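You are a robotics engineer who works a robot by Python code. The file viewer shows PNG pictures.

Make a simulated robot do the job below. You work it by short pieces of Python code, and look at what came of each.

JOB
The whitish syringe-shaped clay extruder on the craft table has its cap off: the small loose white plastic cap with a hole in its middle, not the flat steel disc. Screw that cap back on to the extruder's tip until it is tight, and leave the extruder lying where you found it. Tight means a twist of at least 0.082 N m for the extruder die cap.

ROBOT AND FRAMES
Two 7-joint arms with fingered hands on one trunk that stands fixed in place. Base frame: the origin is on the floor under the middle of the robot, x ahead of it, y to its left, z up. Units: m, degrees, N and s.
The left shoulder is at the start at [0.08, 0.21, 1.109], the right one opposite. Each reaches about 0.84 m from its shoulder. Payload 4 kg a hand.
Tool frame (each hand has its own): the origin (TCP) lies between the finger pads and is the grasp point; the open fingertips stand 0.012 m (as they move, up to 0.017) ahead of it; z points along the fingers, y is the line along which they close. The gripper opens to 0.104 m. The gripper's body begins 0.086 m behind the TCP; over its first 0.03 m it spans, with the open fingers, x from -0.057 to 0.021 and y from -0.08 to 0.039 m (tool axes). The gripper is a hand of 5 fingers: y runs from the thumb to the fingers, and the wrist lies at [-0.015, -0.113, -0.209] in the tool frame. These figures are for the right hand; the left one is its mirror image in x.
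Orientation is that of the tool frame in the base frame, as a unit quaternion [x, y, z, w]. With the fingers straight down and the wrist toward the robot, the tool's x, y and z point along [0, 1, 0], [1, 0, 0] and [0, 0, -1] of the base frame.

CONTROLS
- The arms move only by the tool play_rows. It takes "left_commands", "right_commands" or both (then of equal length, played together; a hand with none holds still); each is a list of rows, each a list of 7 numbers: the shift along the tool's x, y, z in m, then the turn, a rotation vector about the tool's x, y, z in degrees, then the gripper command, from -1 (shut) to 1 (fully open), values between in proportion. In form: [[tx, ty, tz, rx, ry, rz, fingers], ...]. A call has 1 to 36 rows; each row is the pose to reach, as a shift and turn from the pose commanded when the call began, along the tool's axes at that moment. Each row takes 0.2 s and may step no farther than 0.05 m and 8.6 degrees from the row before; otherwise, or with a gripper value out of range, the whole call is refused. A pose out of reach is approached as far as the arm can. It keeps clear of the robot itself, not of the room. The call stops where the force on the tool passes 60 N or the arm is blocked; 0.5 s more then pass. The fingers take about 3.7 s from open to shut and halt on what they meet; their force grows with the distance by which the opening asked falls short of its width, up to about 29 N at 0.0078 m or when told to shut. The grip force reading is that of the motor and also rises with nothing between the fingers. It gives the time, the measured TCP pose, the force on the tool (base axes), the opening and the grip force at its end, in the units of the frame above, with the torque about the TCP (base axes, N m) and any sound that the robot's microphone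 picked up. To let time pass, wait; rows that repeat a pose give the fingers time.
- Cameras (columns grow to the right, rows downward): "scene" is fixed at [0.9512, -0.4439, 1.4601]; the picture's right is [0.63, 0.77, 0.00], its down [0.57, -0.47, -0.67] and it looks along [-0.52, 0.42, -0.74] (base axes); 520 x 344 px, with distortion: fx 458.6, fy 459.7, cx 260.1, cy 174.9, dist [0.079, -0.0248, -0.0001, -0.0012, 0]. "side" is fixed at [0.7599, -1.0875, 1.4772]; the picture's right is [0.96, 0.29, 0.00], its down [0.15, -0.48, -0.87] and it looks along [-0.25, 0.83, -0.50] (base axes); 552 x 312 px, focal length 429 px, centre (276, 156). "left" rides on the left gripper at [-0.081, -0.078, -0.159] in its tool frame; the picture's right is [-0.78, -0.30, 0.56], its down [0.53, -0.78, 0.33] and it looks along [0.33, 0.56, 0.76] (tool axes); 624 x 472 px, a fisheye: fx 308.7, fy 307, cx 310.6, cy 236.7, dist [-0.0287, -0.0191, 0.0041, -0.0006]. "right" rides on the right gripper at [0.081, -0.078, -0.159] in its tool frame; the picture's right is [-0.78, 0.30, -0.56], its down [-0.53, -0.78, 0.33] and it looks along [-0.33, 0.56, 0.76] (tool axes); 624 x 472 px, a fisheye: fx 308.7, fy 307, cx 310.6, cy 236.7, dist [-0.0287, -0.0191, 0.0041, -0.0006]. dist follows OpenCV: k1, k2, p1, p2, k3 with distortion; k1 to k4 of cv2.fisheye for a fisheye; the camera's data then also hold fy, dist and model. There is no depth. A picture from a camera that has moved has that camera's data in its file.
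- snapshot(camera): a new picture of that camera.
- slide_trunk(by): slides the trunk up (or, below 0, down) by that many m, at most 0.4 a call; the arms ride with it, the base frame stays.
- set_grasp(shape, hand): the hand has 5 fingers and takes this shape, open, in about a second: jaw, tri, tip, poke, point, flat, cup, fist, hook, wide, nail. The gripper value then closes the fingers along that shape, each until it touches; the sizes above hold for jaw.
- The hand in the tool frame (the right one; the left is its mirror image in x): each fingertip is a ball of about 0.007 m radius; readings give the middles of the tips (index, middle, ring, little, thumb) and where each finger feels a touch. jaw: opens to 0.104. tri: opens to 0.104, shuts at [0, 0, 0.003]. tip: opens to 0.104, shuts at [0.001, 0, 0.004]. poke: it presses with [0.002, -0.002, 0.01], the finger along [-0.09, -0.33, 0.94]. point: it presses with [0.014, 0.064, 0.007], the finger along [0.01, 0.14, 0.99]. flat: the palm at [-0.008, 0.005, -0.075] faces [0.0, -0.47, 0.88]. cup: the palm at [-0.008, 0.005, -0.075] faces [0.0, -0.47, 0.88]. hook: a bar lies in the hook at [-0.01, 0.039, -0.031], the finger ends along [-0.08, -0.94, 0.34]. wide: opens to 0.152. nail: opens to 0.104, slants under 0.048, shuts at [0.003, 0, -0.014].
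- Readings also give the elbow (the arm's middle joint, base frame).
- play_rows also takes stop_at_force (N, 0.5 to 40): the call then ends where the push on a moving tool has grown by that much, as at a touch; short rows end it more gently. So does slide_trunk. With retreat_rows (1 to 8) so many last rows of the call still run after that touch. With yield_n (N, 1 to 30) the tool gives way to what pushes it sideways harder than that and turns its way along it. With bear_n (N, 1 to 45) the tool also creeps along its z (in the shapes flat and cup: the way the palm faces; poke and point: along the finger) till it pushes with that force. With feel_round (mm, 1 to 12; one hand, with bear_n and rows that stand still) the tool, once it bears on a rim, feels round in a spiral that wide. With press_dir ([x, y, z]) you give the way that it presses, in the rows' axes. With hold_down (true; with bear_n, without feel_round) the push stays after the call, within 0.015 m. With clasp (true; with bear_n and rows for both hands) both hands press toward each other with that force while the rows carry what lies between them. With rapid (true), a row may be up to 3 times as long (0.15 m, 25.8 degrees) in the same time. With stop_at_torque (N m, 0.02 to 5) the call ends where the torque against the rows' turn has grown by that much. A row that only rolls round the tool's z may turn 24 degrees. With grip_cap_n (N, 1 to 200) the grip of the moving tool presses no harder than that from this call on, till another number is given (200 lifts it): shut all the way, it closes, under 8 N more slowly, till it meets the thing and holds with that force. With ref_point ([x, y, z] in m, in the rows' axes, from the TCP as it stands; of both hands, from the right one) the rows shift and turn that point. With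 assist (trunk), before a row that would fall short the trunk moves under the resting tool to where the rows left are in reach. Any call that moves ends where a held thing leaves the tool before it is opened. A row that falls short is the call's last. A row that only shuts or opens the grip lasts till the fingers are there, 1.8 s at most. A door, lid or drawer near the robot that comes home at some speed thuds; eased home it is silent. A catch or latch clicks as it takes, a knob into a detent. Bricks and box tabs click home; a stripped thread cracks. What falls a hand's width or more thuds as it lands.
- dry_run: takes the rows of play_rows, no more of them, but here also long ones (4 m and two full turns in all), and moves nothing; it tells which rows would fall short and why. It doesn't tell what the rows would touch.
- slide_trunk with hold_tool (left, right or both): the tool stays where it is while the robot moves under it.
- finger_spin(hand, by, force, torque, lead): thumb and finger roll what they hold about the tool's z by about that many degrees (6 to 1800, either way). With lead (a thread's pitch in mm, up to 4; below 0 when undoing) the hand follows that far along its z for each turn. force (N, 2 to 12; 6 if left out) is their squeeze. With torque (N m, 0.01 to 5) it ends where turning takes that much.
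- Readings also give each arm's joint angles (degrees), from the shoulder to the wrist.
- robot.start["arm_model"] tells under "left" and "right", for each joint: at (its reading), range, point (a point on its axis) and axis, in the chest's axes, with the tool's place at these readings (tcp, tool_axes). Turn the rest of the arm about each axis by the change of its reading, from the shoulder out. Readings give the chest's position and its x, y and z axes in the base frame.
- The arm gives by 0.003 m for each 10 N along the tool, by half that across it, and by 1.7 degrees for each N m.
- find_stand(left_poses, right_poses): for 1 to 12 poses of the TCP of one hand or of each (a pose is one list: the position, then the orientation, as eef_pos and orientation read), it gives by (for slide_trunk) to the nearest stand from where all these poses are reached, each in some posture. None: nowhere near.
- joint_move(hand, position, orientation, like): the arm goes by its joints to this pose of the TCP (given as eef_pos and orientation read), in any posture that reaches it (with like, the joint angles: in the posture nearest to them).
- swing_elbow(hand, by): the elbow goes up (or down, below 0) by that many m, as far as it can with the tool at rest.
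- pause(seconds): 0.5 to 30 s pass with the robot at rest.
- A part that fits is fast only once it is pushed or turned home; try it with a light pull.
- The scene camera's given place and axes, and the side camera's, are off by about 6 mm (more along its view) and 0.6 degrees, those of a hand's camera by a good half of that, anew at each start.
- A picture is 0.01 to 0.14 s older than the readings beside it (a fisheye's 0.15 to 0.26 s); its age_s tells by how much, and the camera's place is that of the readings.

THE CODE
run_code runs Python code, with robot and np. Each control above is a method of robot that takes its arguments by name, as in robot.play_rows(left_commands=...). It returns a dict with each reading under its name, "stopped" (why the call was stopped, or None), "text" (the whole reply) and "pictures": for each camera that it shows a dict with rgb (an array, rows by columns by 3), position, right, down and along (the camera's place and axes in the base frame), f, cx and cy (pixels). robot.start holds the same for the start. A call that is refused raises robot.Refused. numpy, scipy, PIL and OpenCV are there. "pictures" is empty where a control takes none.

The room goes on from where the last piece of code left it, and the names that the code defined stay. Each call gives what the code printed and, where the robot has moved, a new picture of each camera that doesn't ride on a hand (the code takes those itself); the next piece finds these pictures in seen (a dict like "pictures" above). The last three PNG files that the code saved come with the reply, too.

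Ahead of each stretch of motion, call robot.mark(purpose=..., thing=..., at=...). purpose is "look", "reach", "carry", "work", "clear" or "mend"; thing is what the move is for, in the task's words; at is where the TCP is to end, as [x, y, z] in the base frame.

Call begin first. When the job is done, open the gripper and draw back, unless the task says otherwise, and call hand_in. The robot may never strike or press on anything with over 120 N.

Request:
begin()

```text
The code runs in /workdir/runs/start0.
t: 0.0
left_eef_pos: [0.5909, 0.0335, 1.0376]
left_orientation: [0.707, 0.707, 0.0, -0.001]
left_ft_force: [0.0, 1.1, 0.5]
left_torque: [0.0, -0.02, 0.0]
left_gripper_width: 0.1037
left_grasp_force: 0.1
left_shape: jaw
left_fingertips: [[-0.0064, 0.0578, 0.0033], [0.0115, 0.059, 0.0038], [0.0282, 0.0601, -0.0006], [0.0435, 0.0574, -0.0192], [0.0002, -0.0589, 0.0027]]
left_joint angles: [-18.2, 70.4, -5.8, 76.1, -8.1, -111.3, 16.5]
left_elbow: [0.3416, 0.1253, 0.9889]
right_eef_pos: [0.4285, -0.4257, 1.0246]
right_orientation: [0.707, 0.707, 0.0, -0.001]
right_ft_force: [0.2, 0.8, 2.1]
right_torque: [0.0, -0.02, 0.0]
right_gripper_width: 0.1035
right_grasp_force: 0.1
right_shape: jaw
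right_fingertips: [[0.0064, 0.0581, 0.0035], [-0.0112, 0.0596, 0.0037], [-0.0273, 0.0588, 0.0001], [-0.0436, 0.0567, -0.0187], [0.0003, -0.0587, 0.0013]]
right_joint angles: [65.1, 64.7, -24.9, 101.1, 56.5, -115.4, -0.9]
right_elbow: [0.1826, -0.4493, 0.964]
trunk travel left (down, up): [-0.484, 0.356]
chest position: [0.004, -0.0008, 1.1085]
chest axes: [[1.0, -0.0002, -0.0027], [0.0002, 1.0, 0.0014], [0.0027, -0.0014, 1.0]]
at 0 s; pictures: scene, side
```

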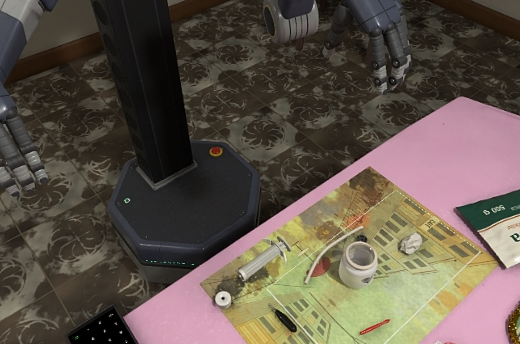

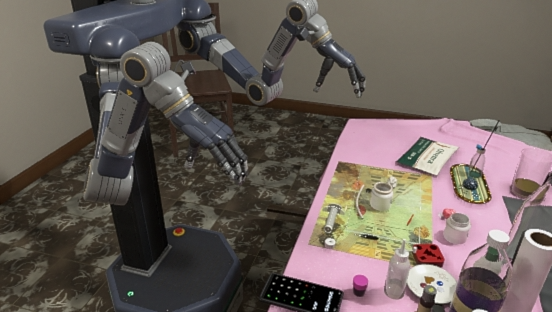

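```python
from PIL import Image
import json
S=robot.start
print(S.keys())
print(S['arm_model'])
for k,p in S['pictures'].items():
    print(k,{a:(b if a!='rgb' else b.shape) for a,b in p.items()})
def crop(p,box,s,name):
    im=Image.fromarray(p['rgb'] if isinstance(p,dict) else p).crop(box)
    im=im.resize((im.width*s,im.height*s),Image.BICUBIC); im.save(name)
crop(S['pictures']['scene'],(195,215,325,325),8,'a.png')
crop(S['pictures']['side'],(300,180,400,270),10,'b.png')
```

```text
dict_keys(['stopped', 'text', 't', 'left_eef_pos', 'left_orientation', 'left_ft_force', 'left_torque', 'left_gripper_width', 'left_grasp_force', 'left_shape', 'left_fingertips', 'left_joint angles', 'left_elbow', 'right_eef_pos', 'right_orientation', 'right_ft_force', 'right_torque', 'right_gripper_width', 'right_grasp_force', 'right_shape', 'right_fingertips', 'right_joint angles', 'right_elbow', 'trunk travel left (down, up)', 'chest position', 'chest axes', 'pictures', 'arm_model'])
{'left': {'at': [-18.23, 70.37, -5.76, 76.07, -8.1, -111.32, 16.54], 'range': [[-107.0, 107.0], [-66.0, 124.0], [-147.0, 147.0], [2.0, 147.0], [-164.0, 164.0], [-115.0, 115.0], [-172.0, 172.0]], 'point': [[0.0768, 0.2117, 0.07], [0.077, 0.2116, 0.0], [0.1576, 0.185, -0.03], [0.34, 0.127, -0.1187], [0.3711, 0.1064, -0.028], [0.4712, 0.0526, 0.1414], [0.5136, 0.0525, 0.0857]], 'axis': [[-0.0027, 0.0014, 1.0], [-0.3129, -0.9498, 0.0005], [-0.8955, 0.2952, 0.333], [-0.3431, -0.9346, -0.0941], [-0.4908, 0.2637, -0.8304], [-0.2269, -0.9589, -0.1705], [-0.6052, 0.0017, 0.796]], 'slides': [False, False, False, False, False, False, False], 'tcp': [0.5856, 0.0372, -0.0673], 'tool_axes': [[0.0002, 1.0, -0.0019], [1.0, -0.0002, 0.0043], [0.0043, -0.0019, -1.0]]}, 'right': {'at': [65.07, 64.71, -24.91, 101.07, 56.55, -115.4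, -0.86], 'range': [[-107.0, 107.0], [-66.0, 124.0], [-147.0, 147.0], [2.0, 147.0], [-164.0, 164.0], [-115.0, 115.0], [-172.0, 172.0]], 'point': [[0.0768, -0.2083, 0.0706], [0.077, -0.2084, 0.0006], [0.1114, -0.2823, -0.0376], [0.1808, -0.4511, -0.1433], [0.2153, -0.4355, -0.0529], [0.3091, -0.4379, 0.1283], [0.3514, -0.438, 0.0726]], 'axis': [[0.0027, -0.0014, -1.0], [-0.9068, -0.4215, -0.0019], [0.3823, -0.8205, -0.425], [-0.7477, -0.5449, 0.3796], [0.4595, -0.0118, 0.8881], [-0.0121, -0.9999, -0.007], [0.6051, -0.0017, -0.7961]], 'slides': [False, False, False, False, False, False, False], 'tcp': [0.4234, -0.4234, -0.0805], 'tool_axes': [[0.0002, 1.0, -0.002], [1.0, -0.0002, 0.0042], [0.0042, -0.002, -1.0]]}}
scene {'position': array([ 0.9512, -0.4439,  1.4601]), 'right': array([0.6324, 0.7747, 0.    ]), 'down': array([ 0.575 , -0.4693, -0.6702]), 'along': array([-0.5192,  0.4238, -0.7422]), 'f': 458.6, 'cx': 260.1, 'cy': 174.9, 'fy': 459.7, 'dist': array([ 0.079 , -0.0248, -0.0001, -0.0012,  0.    ]), 'model': 'radial', 'age_s': 0.092, 'rgb': (344, 520, 3)}
right {'position': array([ 0.3525, -0.3444,  1.1846]), 'right': array([ 0.297 , -0.7768,  0.5554]), 'down': array([-0.7765, -0.5349, -0.3329]), 'along': array([ 0.5557, -0.3324, -0.762 ]), 'f': 308.7, 'cx': 310.6, 'cy': 236.7, 'fy': 307.0, 'dist': array([-0.0287, -0.0191,  0.0041, -0.0006]), 'model': 'fisheye', 'age_s': 0.171, 'rgb': (472, 624, 3)}
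left {'position': array([ 0.5121, -0.0483,  1.1989]), 'right': array([-0.2987, -0.7747, -0.5574]), 'down': array([-0.7767,  0.5367, -0.3299]), 'along': array([ 0.5547,  0.3344, -0.762 ]), 'f': 308.7, 'cx': 310.6, 'cy': 236.7, 'fy': 307.0, 'dist': array([-0.0287, -0.0191,  0.0041, -0.0006]), 'model': 'fisheye', 'age_s': 0.176, 'rgb': (472, 624, 3)}
side {'position': array([ 0.7599, -1.0875,  1.4772]), 'right': array([0.9567, 0.2909, 0.    ]), 'down': array([ 0.1451, -0.477 , -0.8668]), 'along': array([-0.2522,  0.8293, -0.4986]), 'f': 428.6, 'cx': 276.0, 'cy': 156.0, 'age_s': 0.069, 'rgb': (312, 552, 3)}
at 0 s; pictures: a.png, b.png
```

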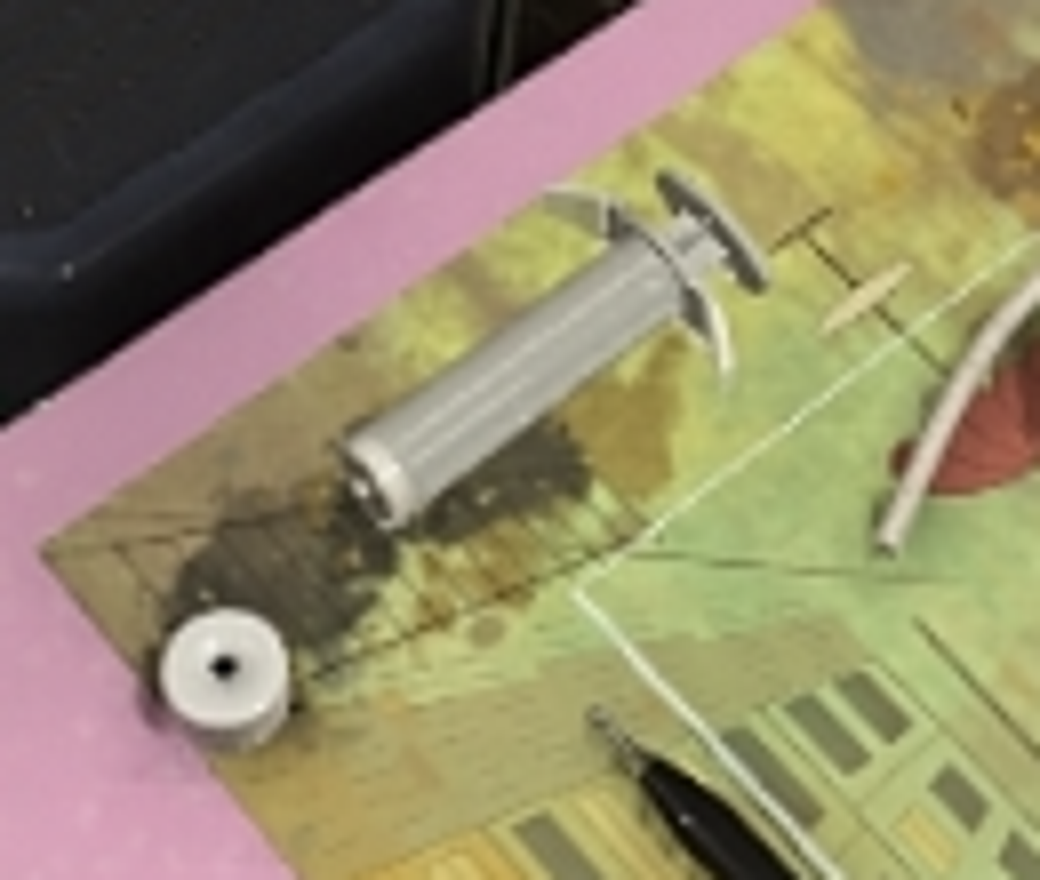

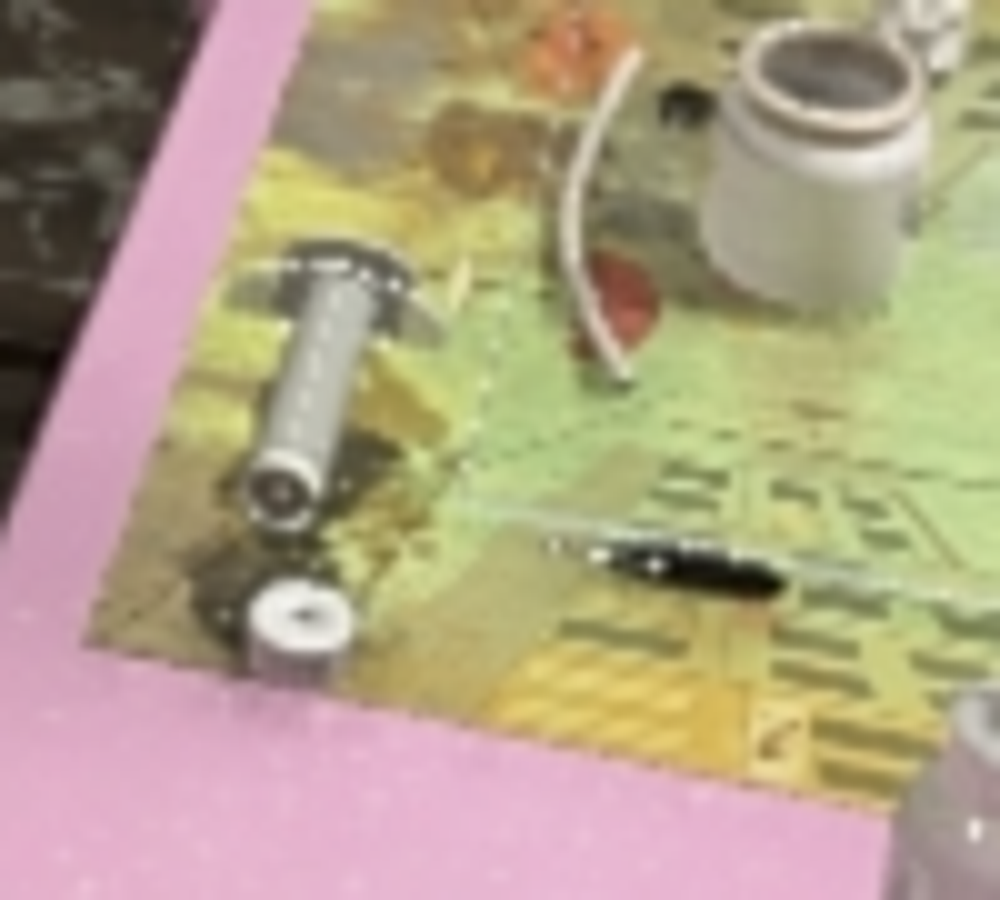

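```python
import cv2
from scipy.spatial.transform import Rotation as Rot
def ray(p,u,v):
    fx=p['f'];fy=p.get('fy',fx)
    K=np.array([[fx,0,p['cx']],[0,fy,p['cy']],[0,0,1.]])
    pt=np.array([[[u,v]]],float)
    if p.get('model')=='fisheye':
        xd=np.array([(u-p['cx'])/fx,(v-p['cy'])/fy]); td=np.linalg.norm(xd); k=p['dist']; t=td
        for _ in range(20):
            t-= (t*(1+k[0]*t**2+k[1]*t**4+k[2]*t**6+k[3]*t**8)-td)/(1+3*k[0]*t**2+5*k[1]*t**4+7*k[2]*t**6+9*k[3]*t**8)
        c=np.array([*(xd/max(td,1e-9)*np.sin(t)),np.cos(t)])
    elif 'dist' in p:
        n=cv2.undistortPoints(pt,K,np.array(p['dist']))[0,0]; c=np.array([*n,1])
    else: c=np.array([(u-p['cx'])/fx,(v-p['cy'])/fy,1])
    d=c[0]*np.array(p['right'])+c[1]*np.array(p['down'])+c[2]*np.array(p['along'])
    return np.array(p['position'],float),d/np.linalg.norm(d)
def proj(p,X):
    X=np.atleast_2d(X)-np.array(p['position'])
    c=np.stack([X@np.array(p['right']),X@np.array(p['down']),X@np.array(p['along'])],1)
    fx=p['f'];fy=p.get('fy',fx)
    if p.get('model')=='fisheye':
        r=np.hypot(c[:,0],c[:,1]);t=np.arctan2(r,c[:,2]);k=p['dist']
        td=t*(1+k[0]*t**2+k[1]*t**4+k[2]*t**6+k[3]*t**8)
        n=c[:,:2]/np.maximum(r,1e-9)[:,None]*td[:,None]
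    else:
        n=c[:,:2]/c[:,2:]
        if 'dist' in p:
            k1,k2,p1,p2,k3=p['dist'];x,y=n.T;r2=x*x+y*y;q=1+k1*r2+k2*r2**2+k3*r2**3
            n=np.stack([x*q+2*p1*x*y+p2*(r2+2*x*x),y*q+p1*(r2+2*y*y)+2*p2*x*y],1)
    return n*np.array([fx,fy])+np.array([p['cx'],p['cy']])
def tri(rays):
    A=np.zeros((3,3));b=np.zeros(3)
    for o,d in rays:
        M=np.eye(3)-np.outer(d,d);A+=M;b+=M@o
    X=np.linalg.solve(A,b)
    return X,[np.linalg.norm(np.cross(X-o,d)) for o,d in rays]
def onz(p,u,v,z):
    o,d=ray(p,u,v);return o+d*(z-o[2])/d[2]
np.set_printoptions(precision=4,suppress=True)
P0=S['pictures'];sc=P0['scene'];sd=P0['side']
A=lambda x,y:(195+x/8-.5,215+y/8-.5)
B=lambda x,y:(300+x/10-.5,180+y/10-.5)
for n,a,b in [('cap top',A(223,665),B(303,613)),('tip',A(367,492),B(279,494)),('matcorner',A(40,548),B(82,643)),('rope end',A(886,548),B(625,378)),('pen tip',A(597,715),B(545,543)),('plunger',A(712,230),B(347,268)),('wingL',A(545,195),B(235,275)),('wingR',A(727,375),B(440,325)),('whitecorner',A(578,592),B(447,503))]:
    print(n,*tri([ray(sc,*a),ray(sd,*b)]))
Image.fromarray(P0['left']['rgb']).resize((1248,944),Image.BICUBIC).save('a.png')
Image.fromarray(P0['right']['rgb']).resize((1248,944),Image.BICUBIC).save('b.png')
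Image.fromarray(P0['side']['rgb']).resize((552*3,312*3),Image.BICUBIC).save('c.png')
```

```text
cap top [ 0.6451 -0.2699  0.7716] [np.float64(0.006526869786906243), np.float64(0.006526869786906166)]
tip [ 0.6305 -0.2224  0.7679] [np.float64(0.0061390507460640405), np.float64(0.006139050746064)]
matcorner [ 0.5924 -0.2804  0.7573] [np.float64(0.006406805365831233), np.float64(0.006406805365831236)]
rope end [ 0.709  -0.1461  0.7663] [np.float64(0.0066336612329018765), np.float64(0.006633661232901808)]
pen tip [ 0.6977 -0.2153  0.7624] [np.float64(0.006492232612341934), np.float64(0.006492232612341811)]
plunger [ 0.63   -0.1255  0.7717] [np.float64(0.006893660411156354), np.float64(0.006893660411156476)]
wingL [ 0.6042 -0.1525  0.7823] [np.float64(0.006093087133808666), np.float64(0.006093087133808583)]
wingR [ 0.6596 -0.1476  0.7738] [np.float64(0.005958373009651804), np.float64(0.005958373009651688)]
whitecorner [ 0.6709 -0.1981  0.7551] [np.float64(0.006005464154439592), np.float64(0.00600546415443965)]
at 0 s; pictures: a.png, b.png, c.png
```

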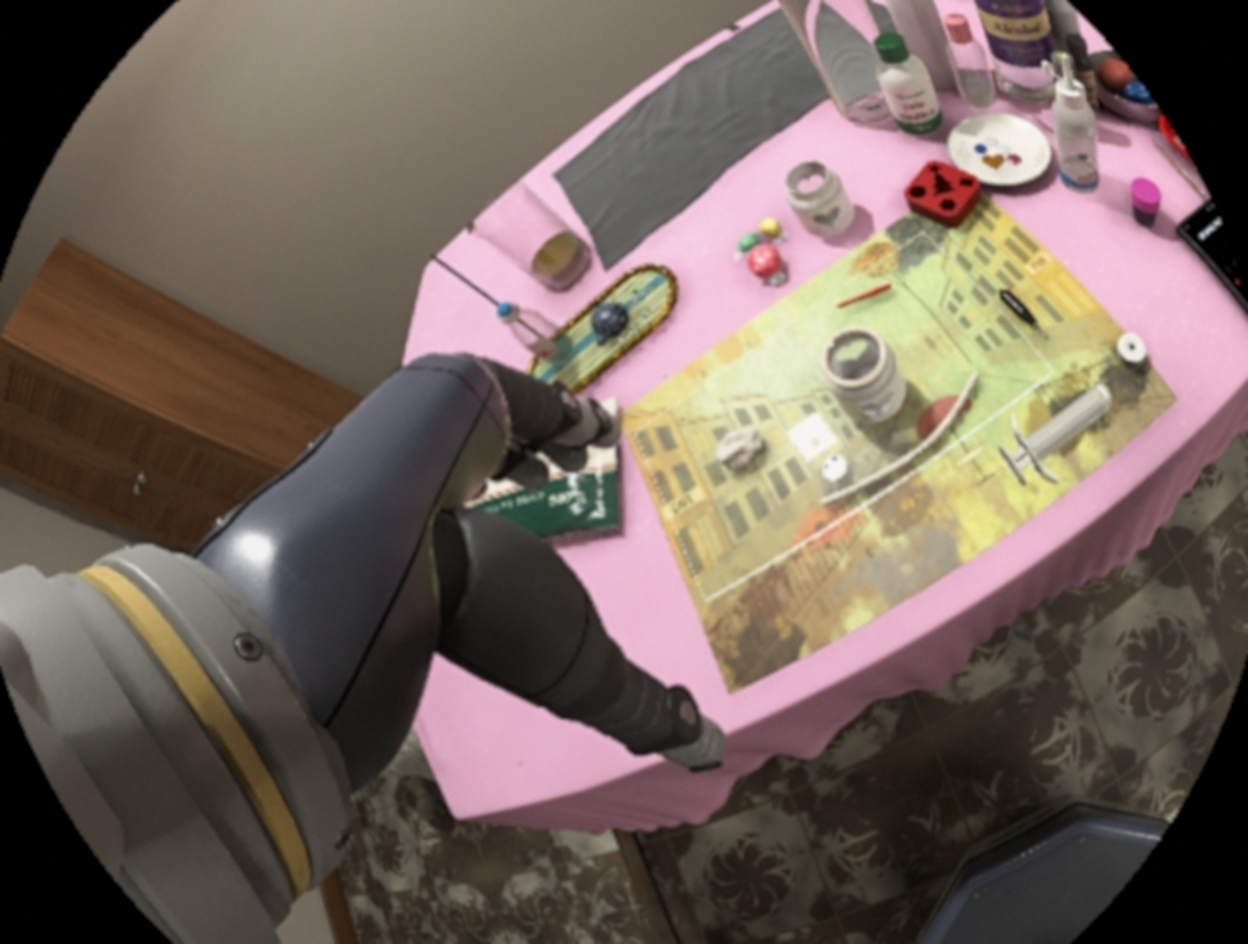

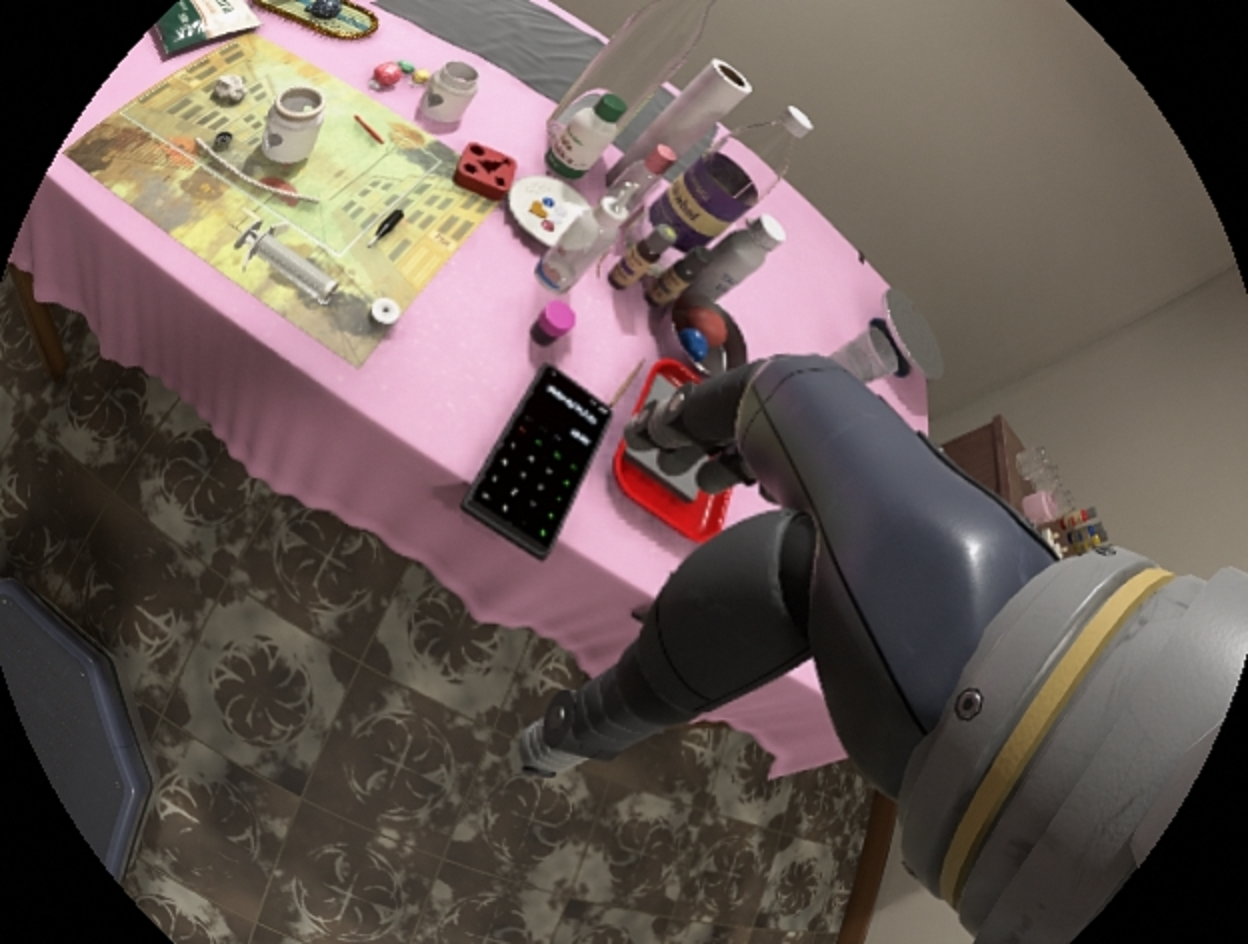

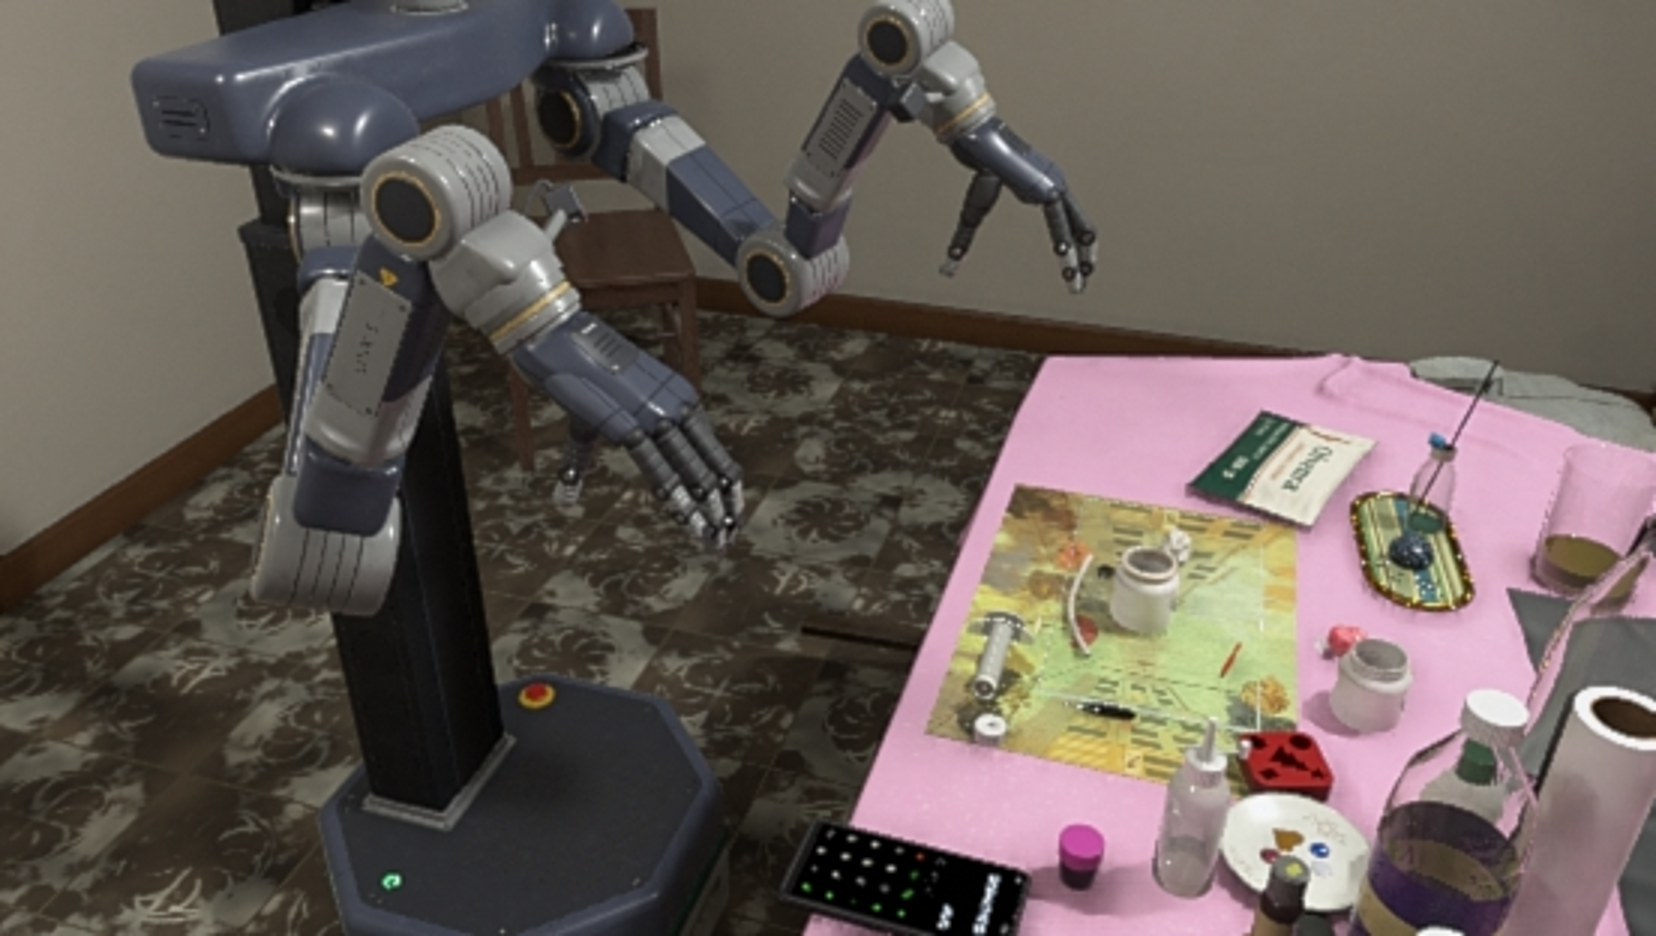

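```python
def snap(cam,n=4):
    ps=[robot.snapshot(camera=cam)['pictures'][cam] for _ in range(n)]
    p=dict(ps[-1]);p['rgb']=np.mean([q['rgb'].astype(float) for q in ps],0).round().astype(np.uint8)
    return p
P1={c:snap(c) for c in ['scene','side','left','right']}
def crop(p,box,s,name,pts=None,grid=10):
    from PIL import ImageDraw
    im=Image.fromarray(p['rgb'] if isinstance(p,dict) else p).crop(box)
    im=im.resize((im.width*s,im.height*s),Image.LANCZOS)
    d=ImageDraw.Draw(im)
    if grid:
        for u in range((box[0]//grid+1)*grid,box[2],grid):
            x=(u-box[0]+.5)*s; d.line([x,0,x,8],fill=(255,0,0)); d.text((x+2,8),str(u),fill=(255,0,0))
        for v in range((box[1]//grid+1)*grid,box[3],grid):
            y=(v-box[1]+.5)*s; d.line([0,y,8,y],fill=(255,0,0)); d.text((10,y-4),str(v),fill=(255,0,0))
    if pts is not None:
        for u,v in pts:
            x=(u-box[0]+.5)*s;y=(v-box[1]+.5)*s;d.ellipse([x-1.5,y-1.5,x+1.5,y+1.5],fill=(255,0,0))
    im.save(name)
crop(P1['left'],(480,150,600,260),9,'a.png')
crop(P1['right'],(100,90,220,200),9,'b.png')
crop(P1['scene'],(195,215,315,325),9,'c.png')
```

```text
at 0 s; pictures: a.png, b.png, c.png
```

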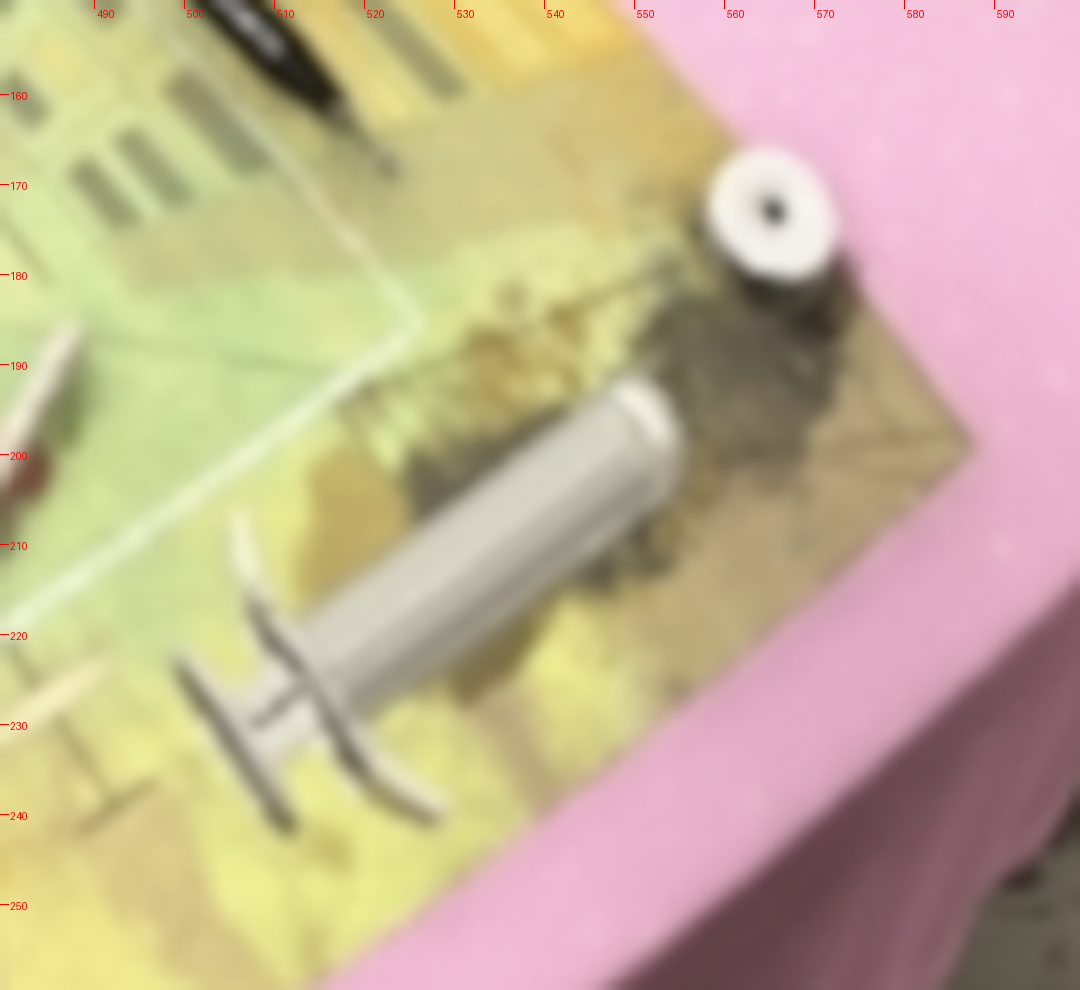

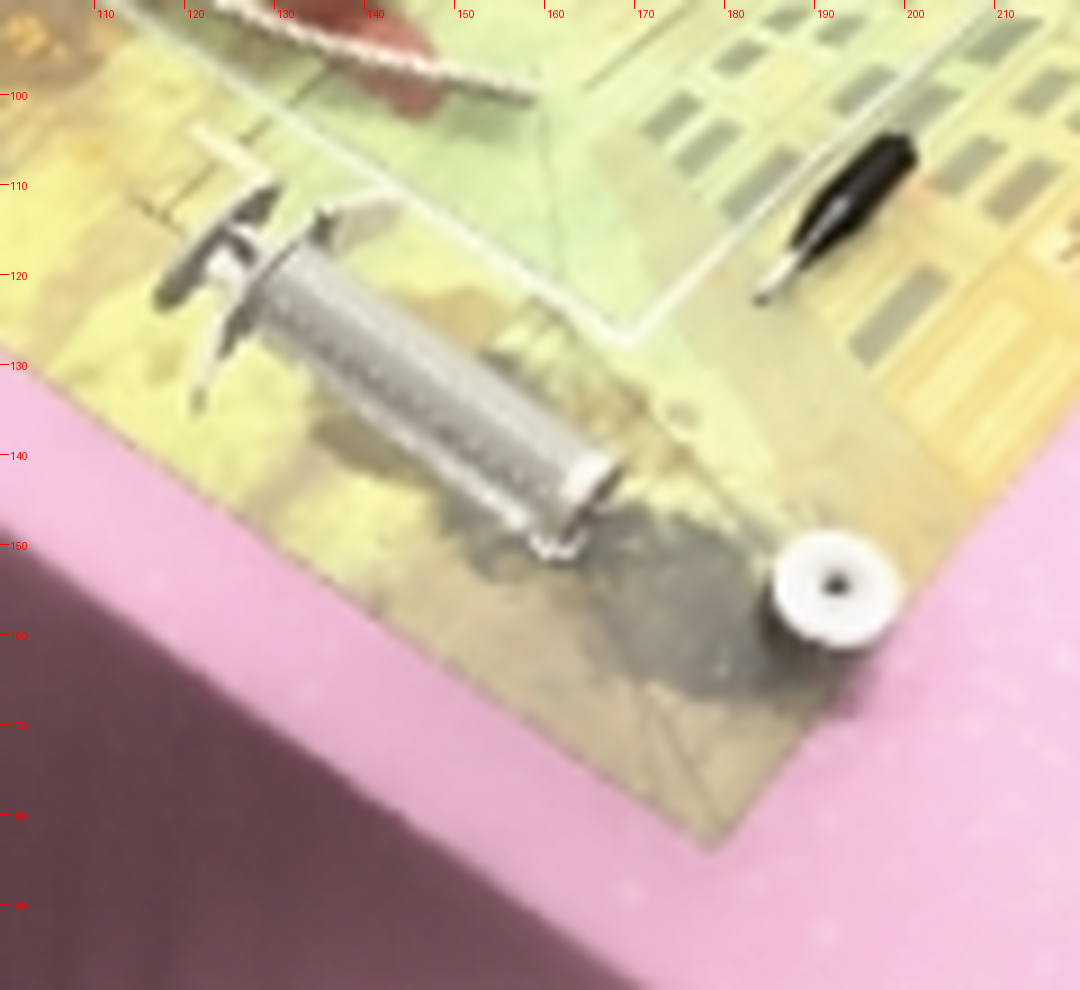

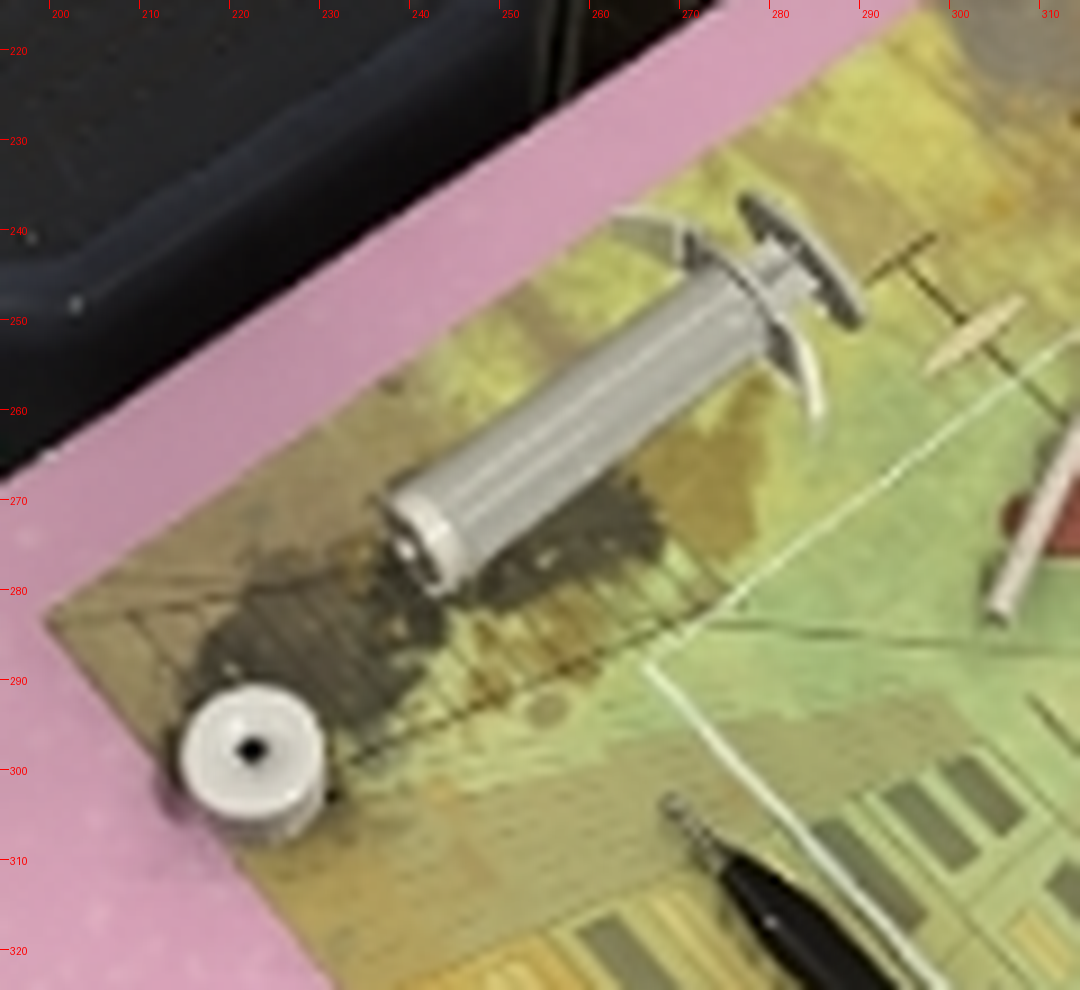

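```python
from scipy.optimize import least_squares
CAL={c:np.zeros(6) for c in ['scene','side','left','right']}
def fix(p,cam,cal=None):
    c=(cal or CAL)[cam]
    R=np.stack([p['right'],p['down'],p['along']],1)
    U,_,Vt=np.linalg.svd(R);R=U@Vt
    R2=R@Rot.from_rotvec(c[3:]).as_matrix()
    q=dict(p);q['position']=np.array(p['position'])+R@c[:3];q['right'],q['down'],q['along']=R2.T
    return q
def px(box,s): return lambda x,y:(box[0]+x/s-.5,box[1]+y/s-.5)
L=px((480,150),9);Rr=px((100,90),9);C=px((195,215),9)
obs0={
 'cap':dict(left=L(773,211),right=Rr(836,585),scene=C(252,749),side=B(303,613)),
 'matcorner':dict(left=L(976,444),right=Rr(715,857),scene=C(43,620),side=B(82,643)),
 'white':dict(left=L(420,324),right=Rr(628,342),scene=C(647,665),side=B(447,503)),
 'T':dict(left=L(112,808),right=Rr(165,220),scene=C(903,260)),
 'spot':dict(left=L(513,299),right=Rr(682,414),scene=C(546,709)),
 'corner2':dict(left=(731/2-.5,693/2-.5),right=(64/2-.5,154/2-.5),scene=(369,166),side=(1016/3-.5,484/3-.5)),
 'corner3':dict(left=(622/2-.5,408/2-.5),right=(249/2-.5,35/2-.5),scene=(499,263),side=(1296/3-.5,523/3-.5)),
}
planar={'matcorner','white','T','spot','corner2','corner3'}
VIEWS={c+'0':(c,P1[c]) for c in P1}
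OBS={k:{c+'0':uv for c,uv in v.items()} for k,v in obs0.items()}
cams=['scene','side','left','right']
def BA(OBS,planar,sig=0.5,z0=0.755,fixed={}):
    names=list(OBS)
    X0=[]
    for n in names:
        X,_=tri([ray(fix(VIEWS[v][1],VIEWS[v][0]),*uv) for v,uv in OBS[n].items()]) if n not in fixed else (fixed[n],0)
        X0.append(X)
    pl=np.array([n in planar for n in names]);fx=np.array([n in fixed for n in names]);X0=np.array(X0)
    per={v:([i for i,n in enumerate(names) if v in OBS[n]]) for v in VIEWS}
    uvs={v:np.array([OBS[names[i]][v] for i in per[v]]) for v in VIEWS}
    def f(x):
        cal={c:x[6*i:6*i+6] for i,c in enumerate(cams)};z=x[24];X=x[25:].reshape(-1,3)
        r=[]
        for v,(c,p) in VIEWS.items():
            if per[v]: r.append(((proj(fix(p,c,cal),X[per[v]])-uvs[v])/sig).ravel())
        r.append((X[pl,2]-z)/0.0002)
        r.append(((X[fx]-X0[fx])/0.0015).ravel())
        for c in cams:
            s=1 if c in('scene','side') else .55
            r.append(cal[c]/(s*np.array([.004,.004,.006,.007,.007,.007])))
        return np.concatenate(r)
    x0=np.concatenate([*[CAL[c] for c in cams],[z0],X0.ravel()])
    o=least_squares(f,x0,loss='soft_l1',f_scale=2,x_scale=0.001)
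    cov=np.linalg.inv(o.jac.T@o.jac)
    for i,c in enumerate(cams): CAL[c]=o.x[6*i:6*i+6].copy();print(c,CAL[c][:3]*1000,np.degrees(CAL[c][3:]))
    print('z',o.x[24],np.sqrt(cov[24,24]),'rms',np.sqrt(np.mean(o.fun**2)),'pt0 sd',np.sqrt(np.diag(cov)[25:28]))
    return o.x[24],dict(zip(names,o.x[25:].reshape(-1,3)))
ZT,XX=BA(OBS,planar,sig=0.7);print(XX)
def rect(p,z,xr=(0.57,0.95),yr=(-0.32,0.16),res=0.0005):
    xs=np.arange(xr[1],xr[0],-res);ys=np.arange(yr[1],yr[0],-res)
    G=np.stack(np.meshgrid(xs,ys,indexing='ij'),-1);G=np.concatenate([G,np.full(G.shape[:2]+(1,),z)],-1)
    uv=proj(p,G.reshape(-1,3)).reshape(G.shape[:2]+(2,)).astype(np.float32)
    return cv2.remap(p['rgb'],uv[...,0],uv[...,1],cv2.INTER_CUBIC),G
ims=[rect(fix(P1[c],c),ZT)[0] for c in cams]
Image.fromarray(np.vstack([np.hstack(ims[:2]),np.hstack(ims[2:])])).save('a.png')
```

```text
scene [-0.2979  5.3913 -0.3396] [-0.5531 -0.1226  0.4127]
side [ 2.656  -1.7637  6.3177] [-0.0322 -0.1028  0.1948]
left [-0.9129  0.5981  0.3825] [-0.1806 -0.084  -0.1143]
right [ 1.1719  1.5041 -1.4104] [-0.0713  0.02    0.3523]
z 0.7658861498865389 0.00394528975104075 rms 0.6725206410486194 pt0 sd [0.0025 0.0021 0.0039]
{'cap': array([ 0.6508, -0.2795,  0.7785]), 'matcorner': array([ 0.599 , -0.2909,  0.7658]), 'white': array([ 0.6787, -0.2124,  0.7659]), 'T': array([ 0.6432, -0.1169,  0.7659]), 'spot': array([ 0.6728, -0.231 ,  0.7659]), 'corner2': array([0.6015, 0.1248, 0.7659]), 'corner3': array([0.8898, 0.1216, 0.7659])}
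at 0 s; pictures: a.png
```

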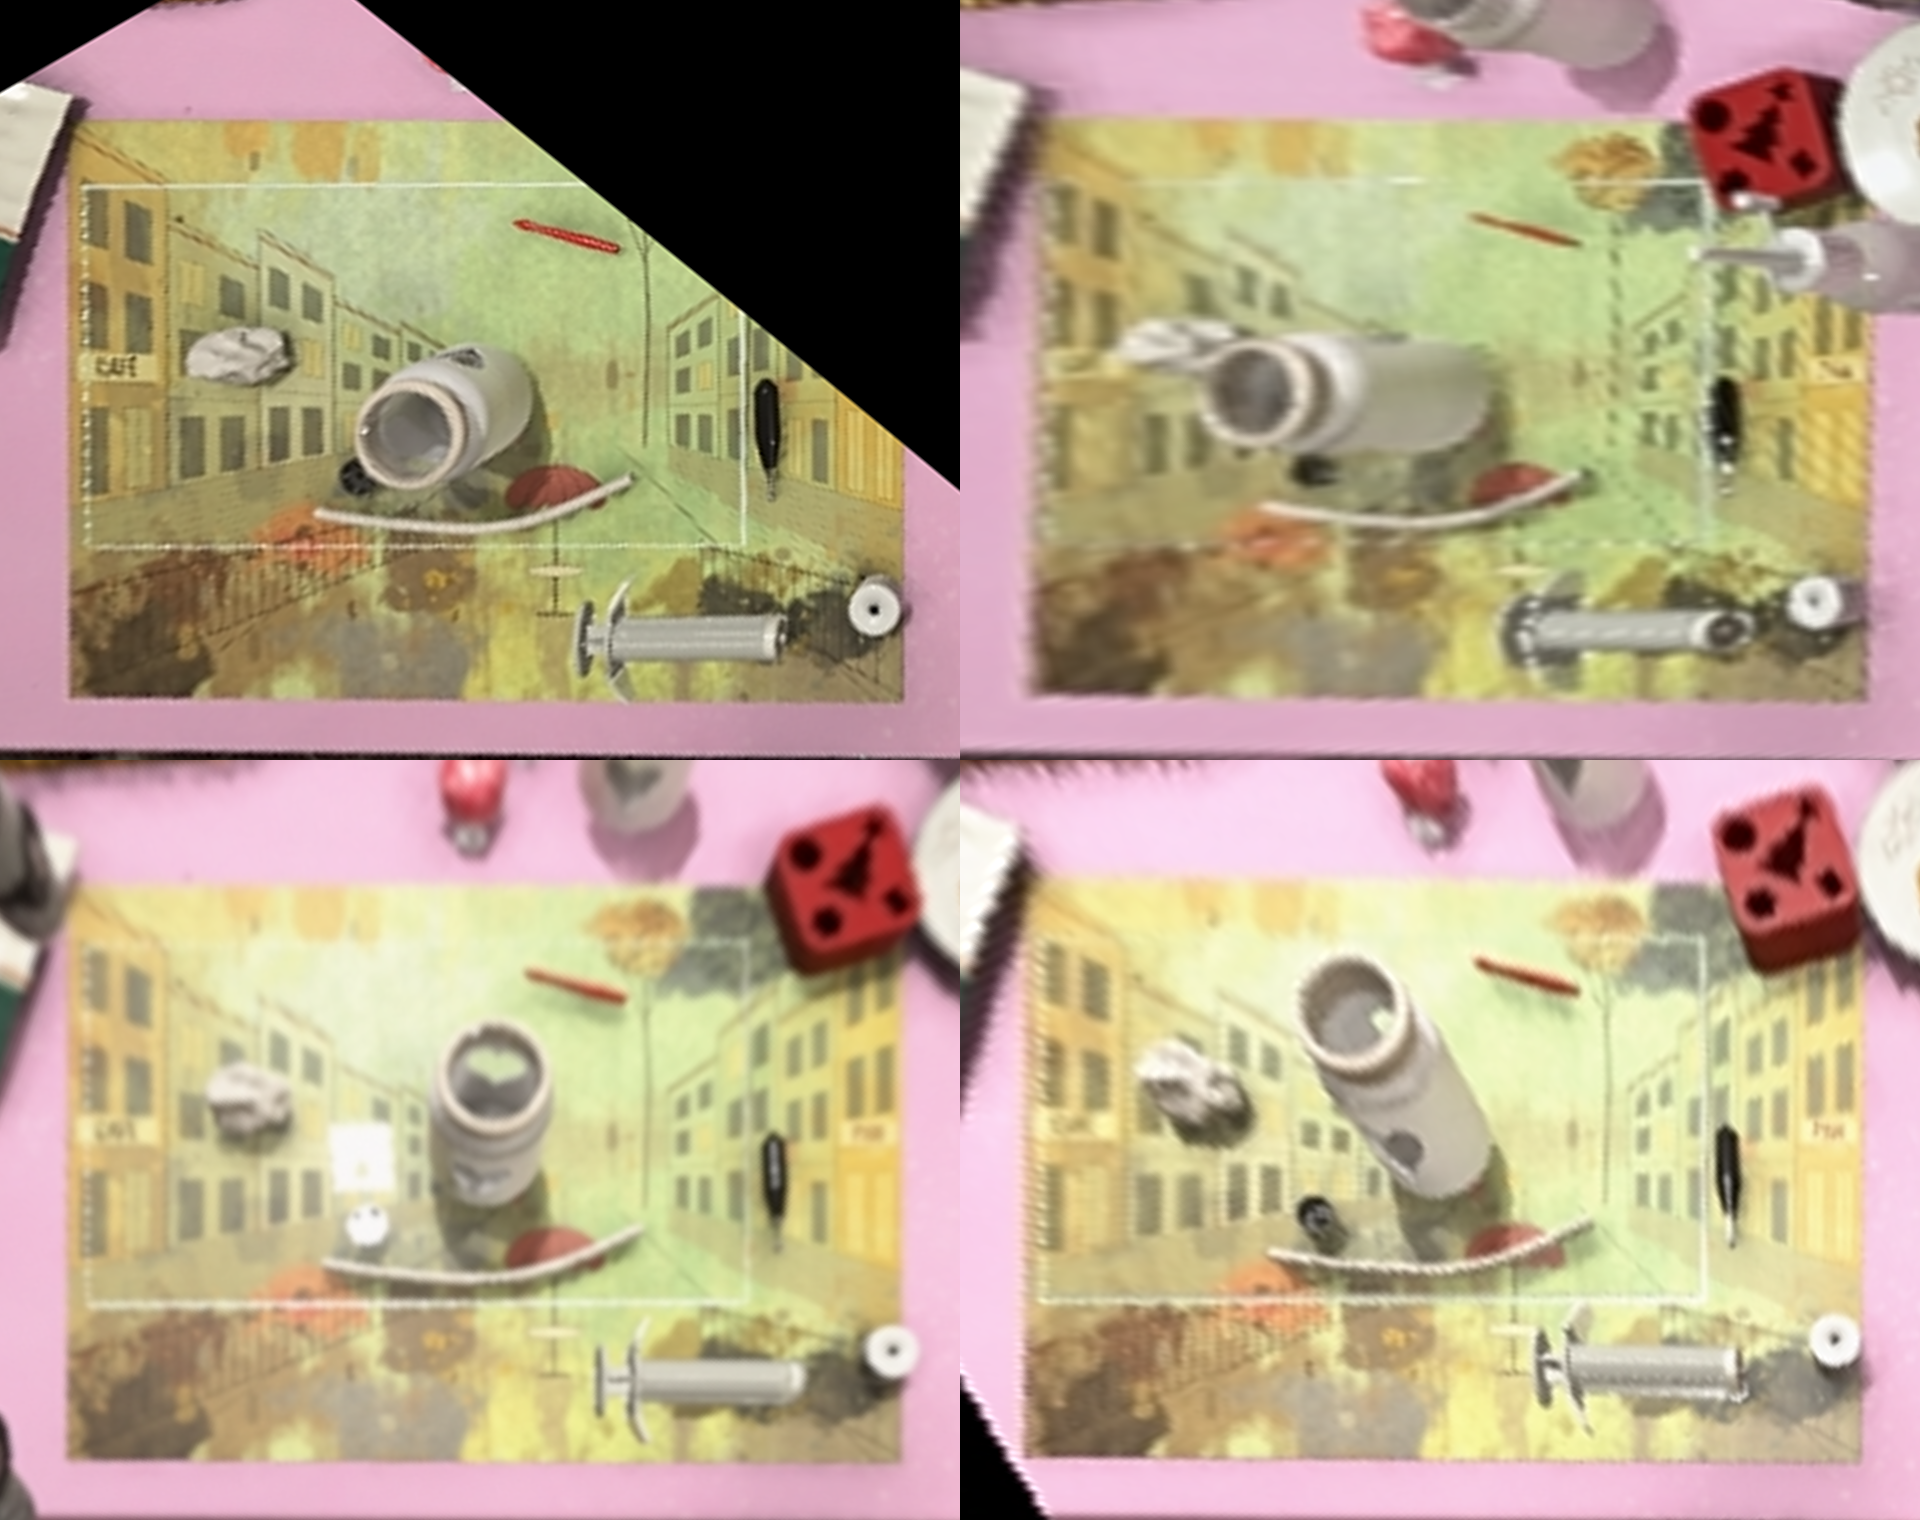

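```python
F={c:fix(P1[c],c) for c in cams}
def T(**k): return tri([ray(F[c],*uv) for c,uv in k.items()])
print('tip',T(scene=C(415,553),side=B(279,494),right=Rr(590,512)))
print('plunger',T(scene=C(802,260),left=L(237,745),right=Rr(217,246)))
print('flange',T(scene=C(742,300),left=L(315,688),right=Rr(272,283)))
print('wing far',T(scene=C(816,425),left=L(238,512),right=Rr(398,205)))
print('wing near',T(scene=C(610,222),left=L(443,815),right=Rr(195,405)))
print('jar top',T(scene=(361,254.5),left=(856/2,357/2),right=(299/2,103/2),side=(1150/3,563/3)))
print('glue top',T(left=(1061/2,55/2),side=(1212/3,720/3)))
print('pink pot',T(left=(1145/2,190/2),right=(558/2,314/2),side=(1081/3,840/3)))
AM=S['arm_model']
def fk(hand,q,chest=None,dz=0):
    m=AM[hand];R=np.eye(3);t=np.zeros(3);pts=[]
    for i in range(7):
        p=np.array(m['point'][i]);a=np.array(m['axis'][i]);a=a/np.linalg.norm(a)
        pts.append(R@p+t)
        Ri=Rot.from_rotvec(a*np.radians(q[i]-m['at'][i])).as_matrix()
        t=R@(p-Ri@p)+t;R=R@Ri
    Rc=np.array(S['chest axes']).T;pc=np.array(S['chest position'])+[0,0,dz]
    return Rc@(R@np.array(m['tcp'])+t)+pc, Rc@R@np.array(m['tool_axes']).T, [Rc@p+pc for p in pts]
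def ik(hand,p,R,q0,dz=0,wc=0.02):
    rg=np.array(AM[hand]['range']);mid=rg.mean(1);half=(rg[:,1]-rg[:,0])/2
    def f(q):
        a,b,_=fk(hand,q,dz=dz)
        return np.concatenate([(a-p)*100,Rot.from_matrix(b@R.T).as_rotvec()*20,wc*((q-mid)/half)**3,0.0002*(q-q0)])
    o=least_squares(f,np.clip(q0,rg[:,0]+.5,rg[:,1]-.5),bounds=(rg[:,0],rg[:,1]))
    return o.x,np.linalg.norm(o.fun[:3])*10,np.degrees(np.linalg.norm(o.fun[3:6])/20)
RD=np.array([[0,1,0],[1,0,0],[0,0,-1.]]).T
def rx(a):return Rot.from_euler('x',a,degrees=True).as_matrix()
def ry(a):return Rot.from_euler('y',a,degrees=True).as_matrix()
def rz(a):return Rot.from_euler('z',a,degrees=True).as_matrix()
qL=np.array(S['left_joint angles']);qR=np.array(S['right_joint angles'])
print(fk('left',qL)[0],fk('right',qR)[0])
for dz in [0.1,0.05,0,-0.05,-0.1]:
    print('dz',dz)
    print(' Lgrasp',*ik('left',np.array([0.634,-0.195,0.78]),RD,qL,dz))
    print(' Rgrasp',*ik('right',np.array([0.651,-0.28,0.78]),RD,qR,dz))
def pose7(p,R): return [*map(float,p),*map(float,Rot.from_matrix(R).as_quat())]
print(robot.find_stand(left_poses=[pose7([0.634,-0.195,0.78],RD)],right_poses=[pose7([0.651,-0.28,0.78],RD)])['text'])
```

```text
tip (array([ 0.6366, -0.233 ,  0.7747]), [np.float64(0.0002569811959880422), np.float64(0.0005772677286227084), np.float64(0.00040956992702847865)])
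plunger (array([ 0.6363, -0.1376,  0.7779]), [np.float64(0.00017797251292409118), np.float64(0.0006389189044086697), np.float64(0.0005751372058197386)])
flange (array([ 0.6359, -0.1532,  0.7791]), [np.float64(0.00043285533773218575), np.float64(0.0006565848983223759), np.float64(0.0003399658432865714)])
wing far (array([ 0.6663, -0.1602,  0.7801]), [np.float64(0.0004861344437708542), np.float64(0.00022317927548207923), np.float64(0.0003997931940096241)])
wing near (array([ 0.6062, -0.1602,  0.778 ]), [np.float64(0.0006950853890910332), np.float64(0.00044086769767296894), np.float64(0.00032219259058229456)])
jar top (array([ 0.7536, -0.0814,  0.8252]), [np.float64(0.0028045098309135643), np.float64(0.0024520534287662127), np.float64(0.0006412835179476513), np.float64(0.002706779765222146)])
glue top (array([ 0.8121, -0.3845,  0.9087]), [np.float64(0.0011452220046909859), np.float64(0.0011452220046910616)])
pink pot (array([ 0.7386, -0.405 ,  0.7983]), [np.float64(0.0008790047987284452), np.float64(0.001381115939014364), np.float64(0.000891734629982219)])
[0.5896 0.0366 1.0401] [ 0.427  -0.4245  1.0263]
dz 0.1
 Lgrasp [-40.361   67.9365 -52.0388   2.      15.9649 -41.6593  62.8042] 16.97440401230721 3.90066706998352
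 Rgrasp [ 31.6628  42.8662 -44.7053  54.9843  25.9022 -51.6831   4.4837] 0.0001106226798158196 1.8196628396591588e-05
dz 0.05
 Lgrasp [-40.9573  72.6341 -28.9902   2.      -3.4478 -48.0103  58.0228] 6.970320958980291 1.7995387391138526
 Rgrasp [ 33.4515  45.6128 -45.2905  61.7313  26.8463 -59.5983   6.4288] 8.586842148532056e-05 1.6283582174826498e-05
dz 0
 Lgrasp [-41.3621  77.5318 -14.3504   2.     -15.5098 -53.9767  54.1516] 0.4150094401423287 0.11685391806405507
 Rgrasp [ 34.5238  49.6688 -45.6754  66.5492  28.936  -66.7149   8.3552] 6.818007522787657e-05 1.4314084717631887e-05
dz -0.05
 Lgrasp [-40.3147  77.174  -12.0658  12.4664 -15.5506 -63.291   49.6546] 0.0012526114882039983 0.0003569841156859804
 Rgrasp [ 35.1504  54.8899 -45.9932  69.6347  32.0297 -73.0061  10.3359] 5.471137606527768e-05 1.4162721254348739e-05
dz -0.1
 Lgrasp [-40.0474  80.1549 -11.2418  16.2228 -14.9796 -69.4058  46.6476] 0.0008393295097307936 0.0002514632354203075
 Rgrasp [ 35.481   61.0982 -46.286   71.0713  35.9921 -78.4102  12.2806] 4.575731886490075e-05 1.690446192372542e-05
by: None
at 0 s; pictures: scene, side
```

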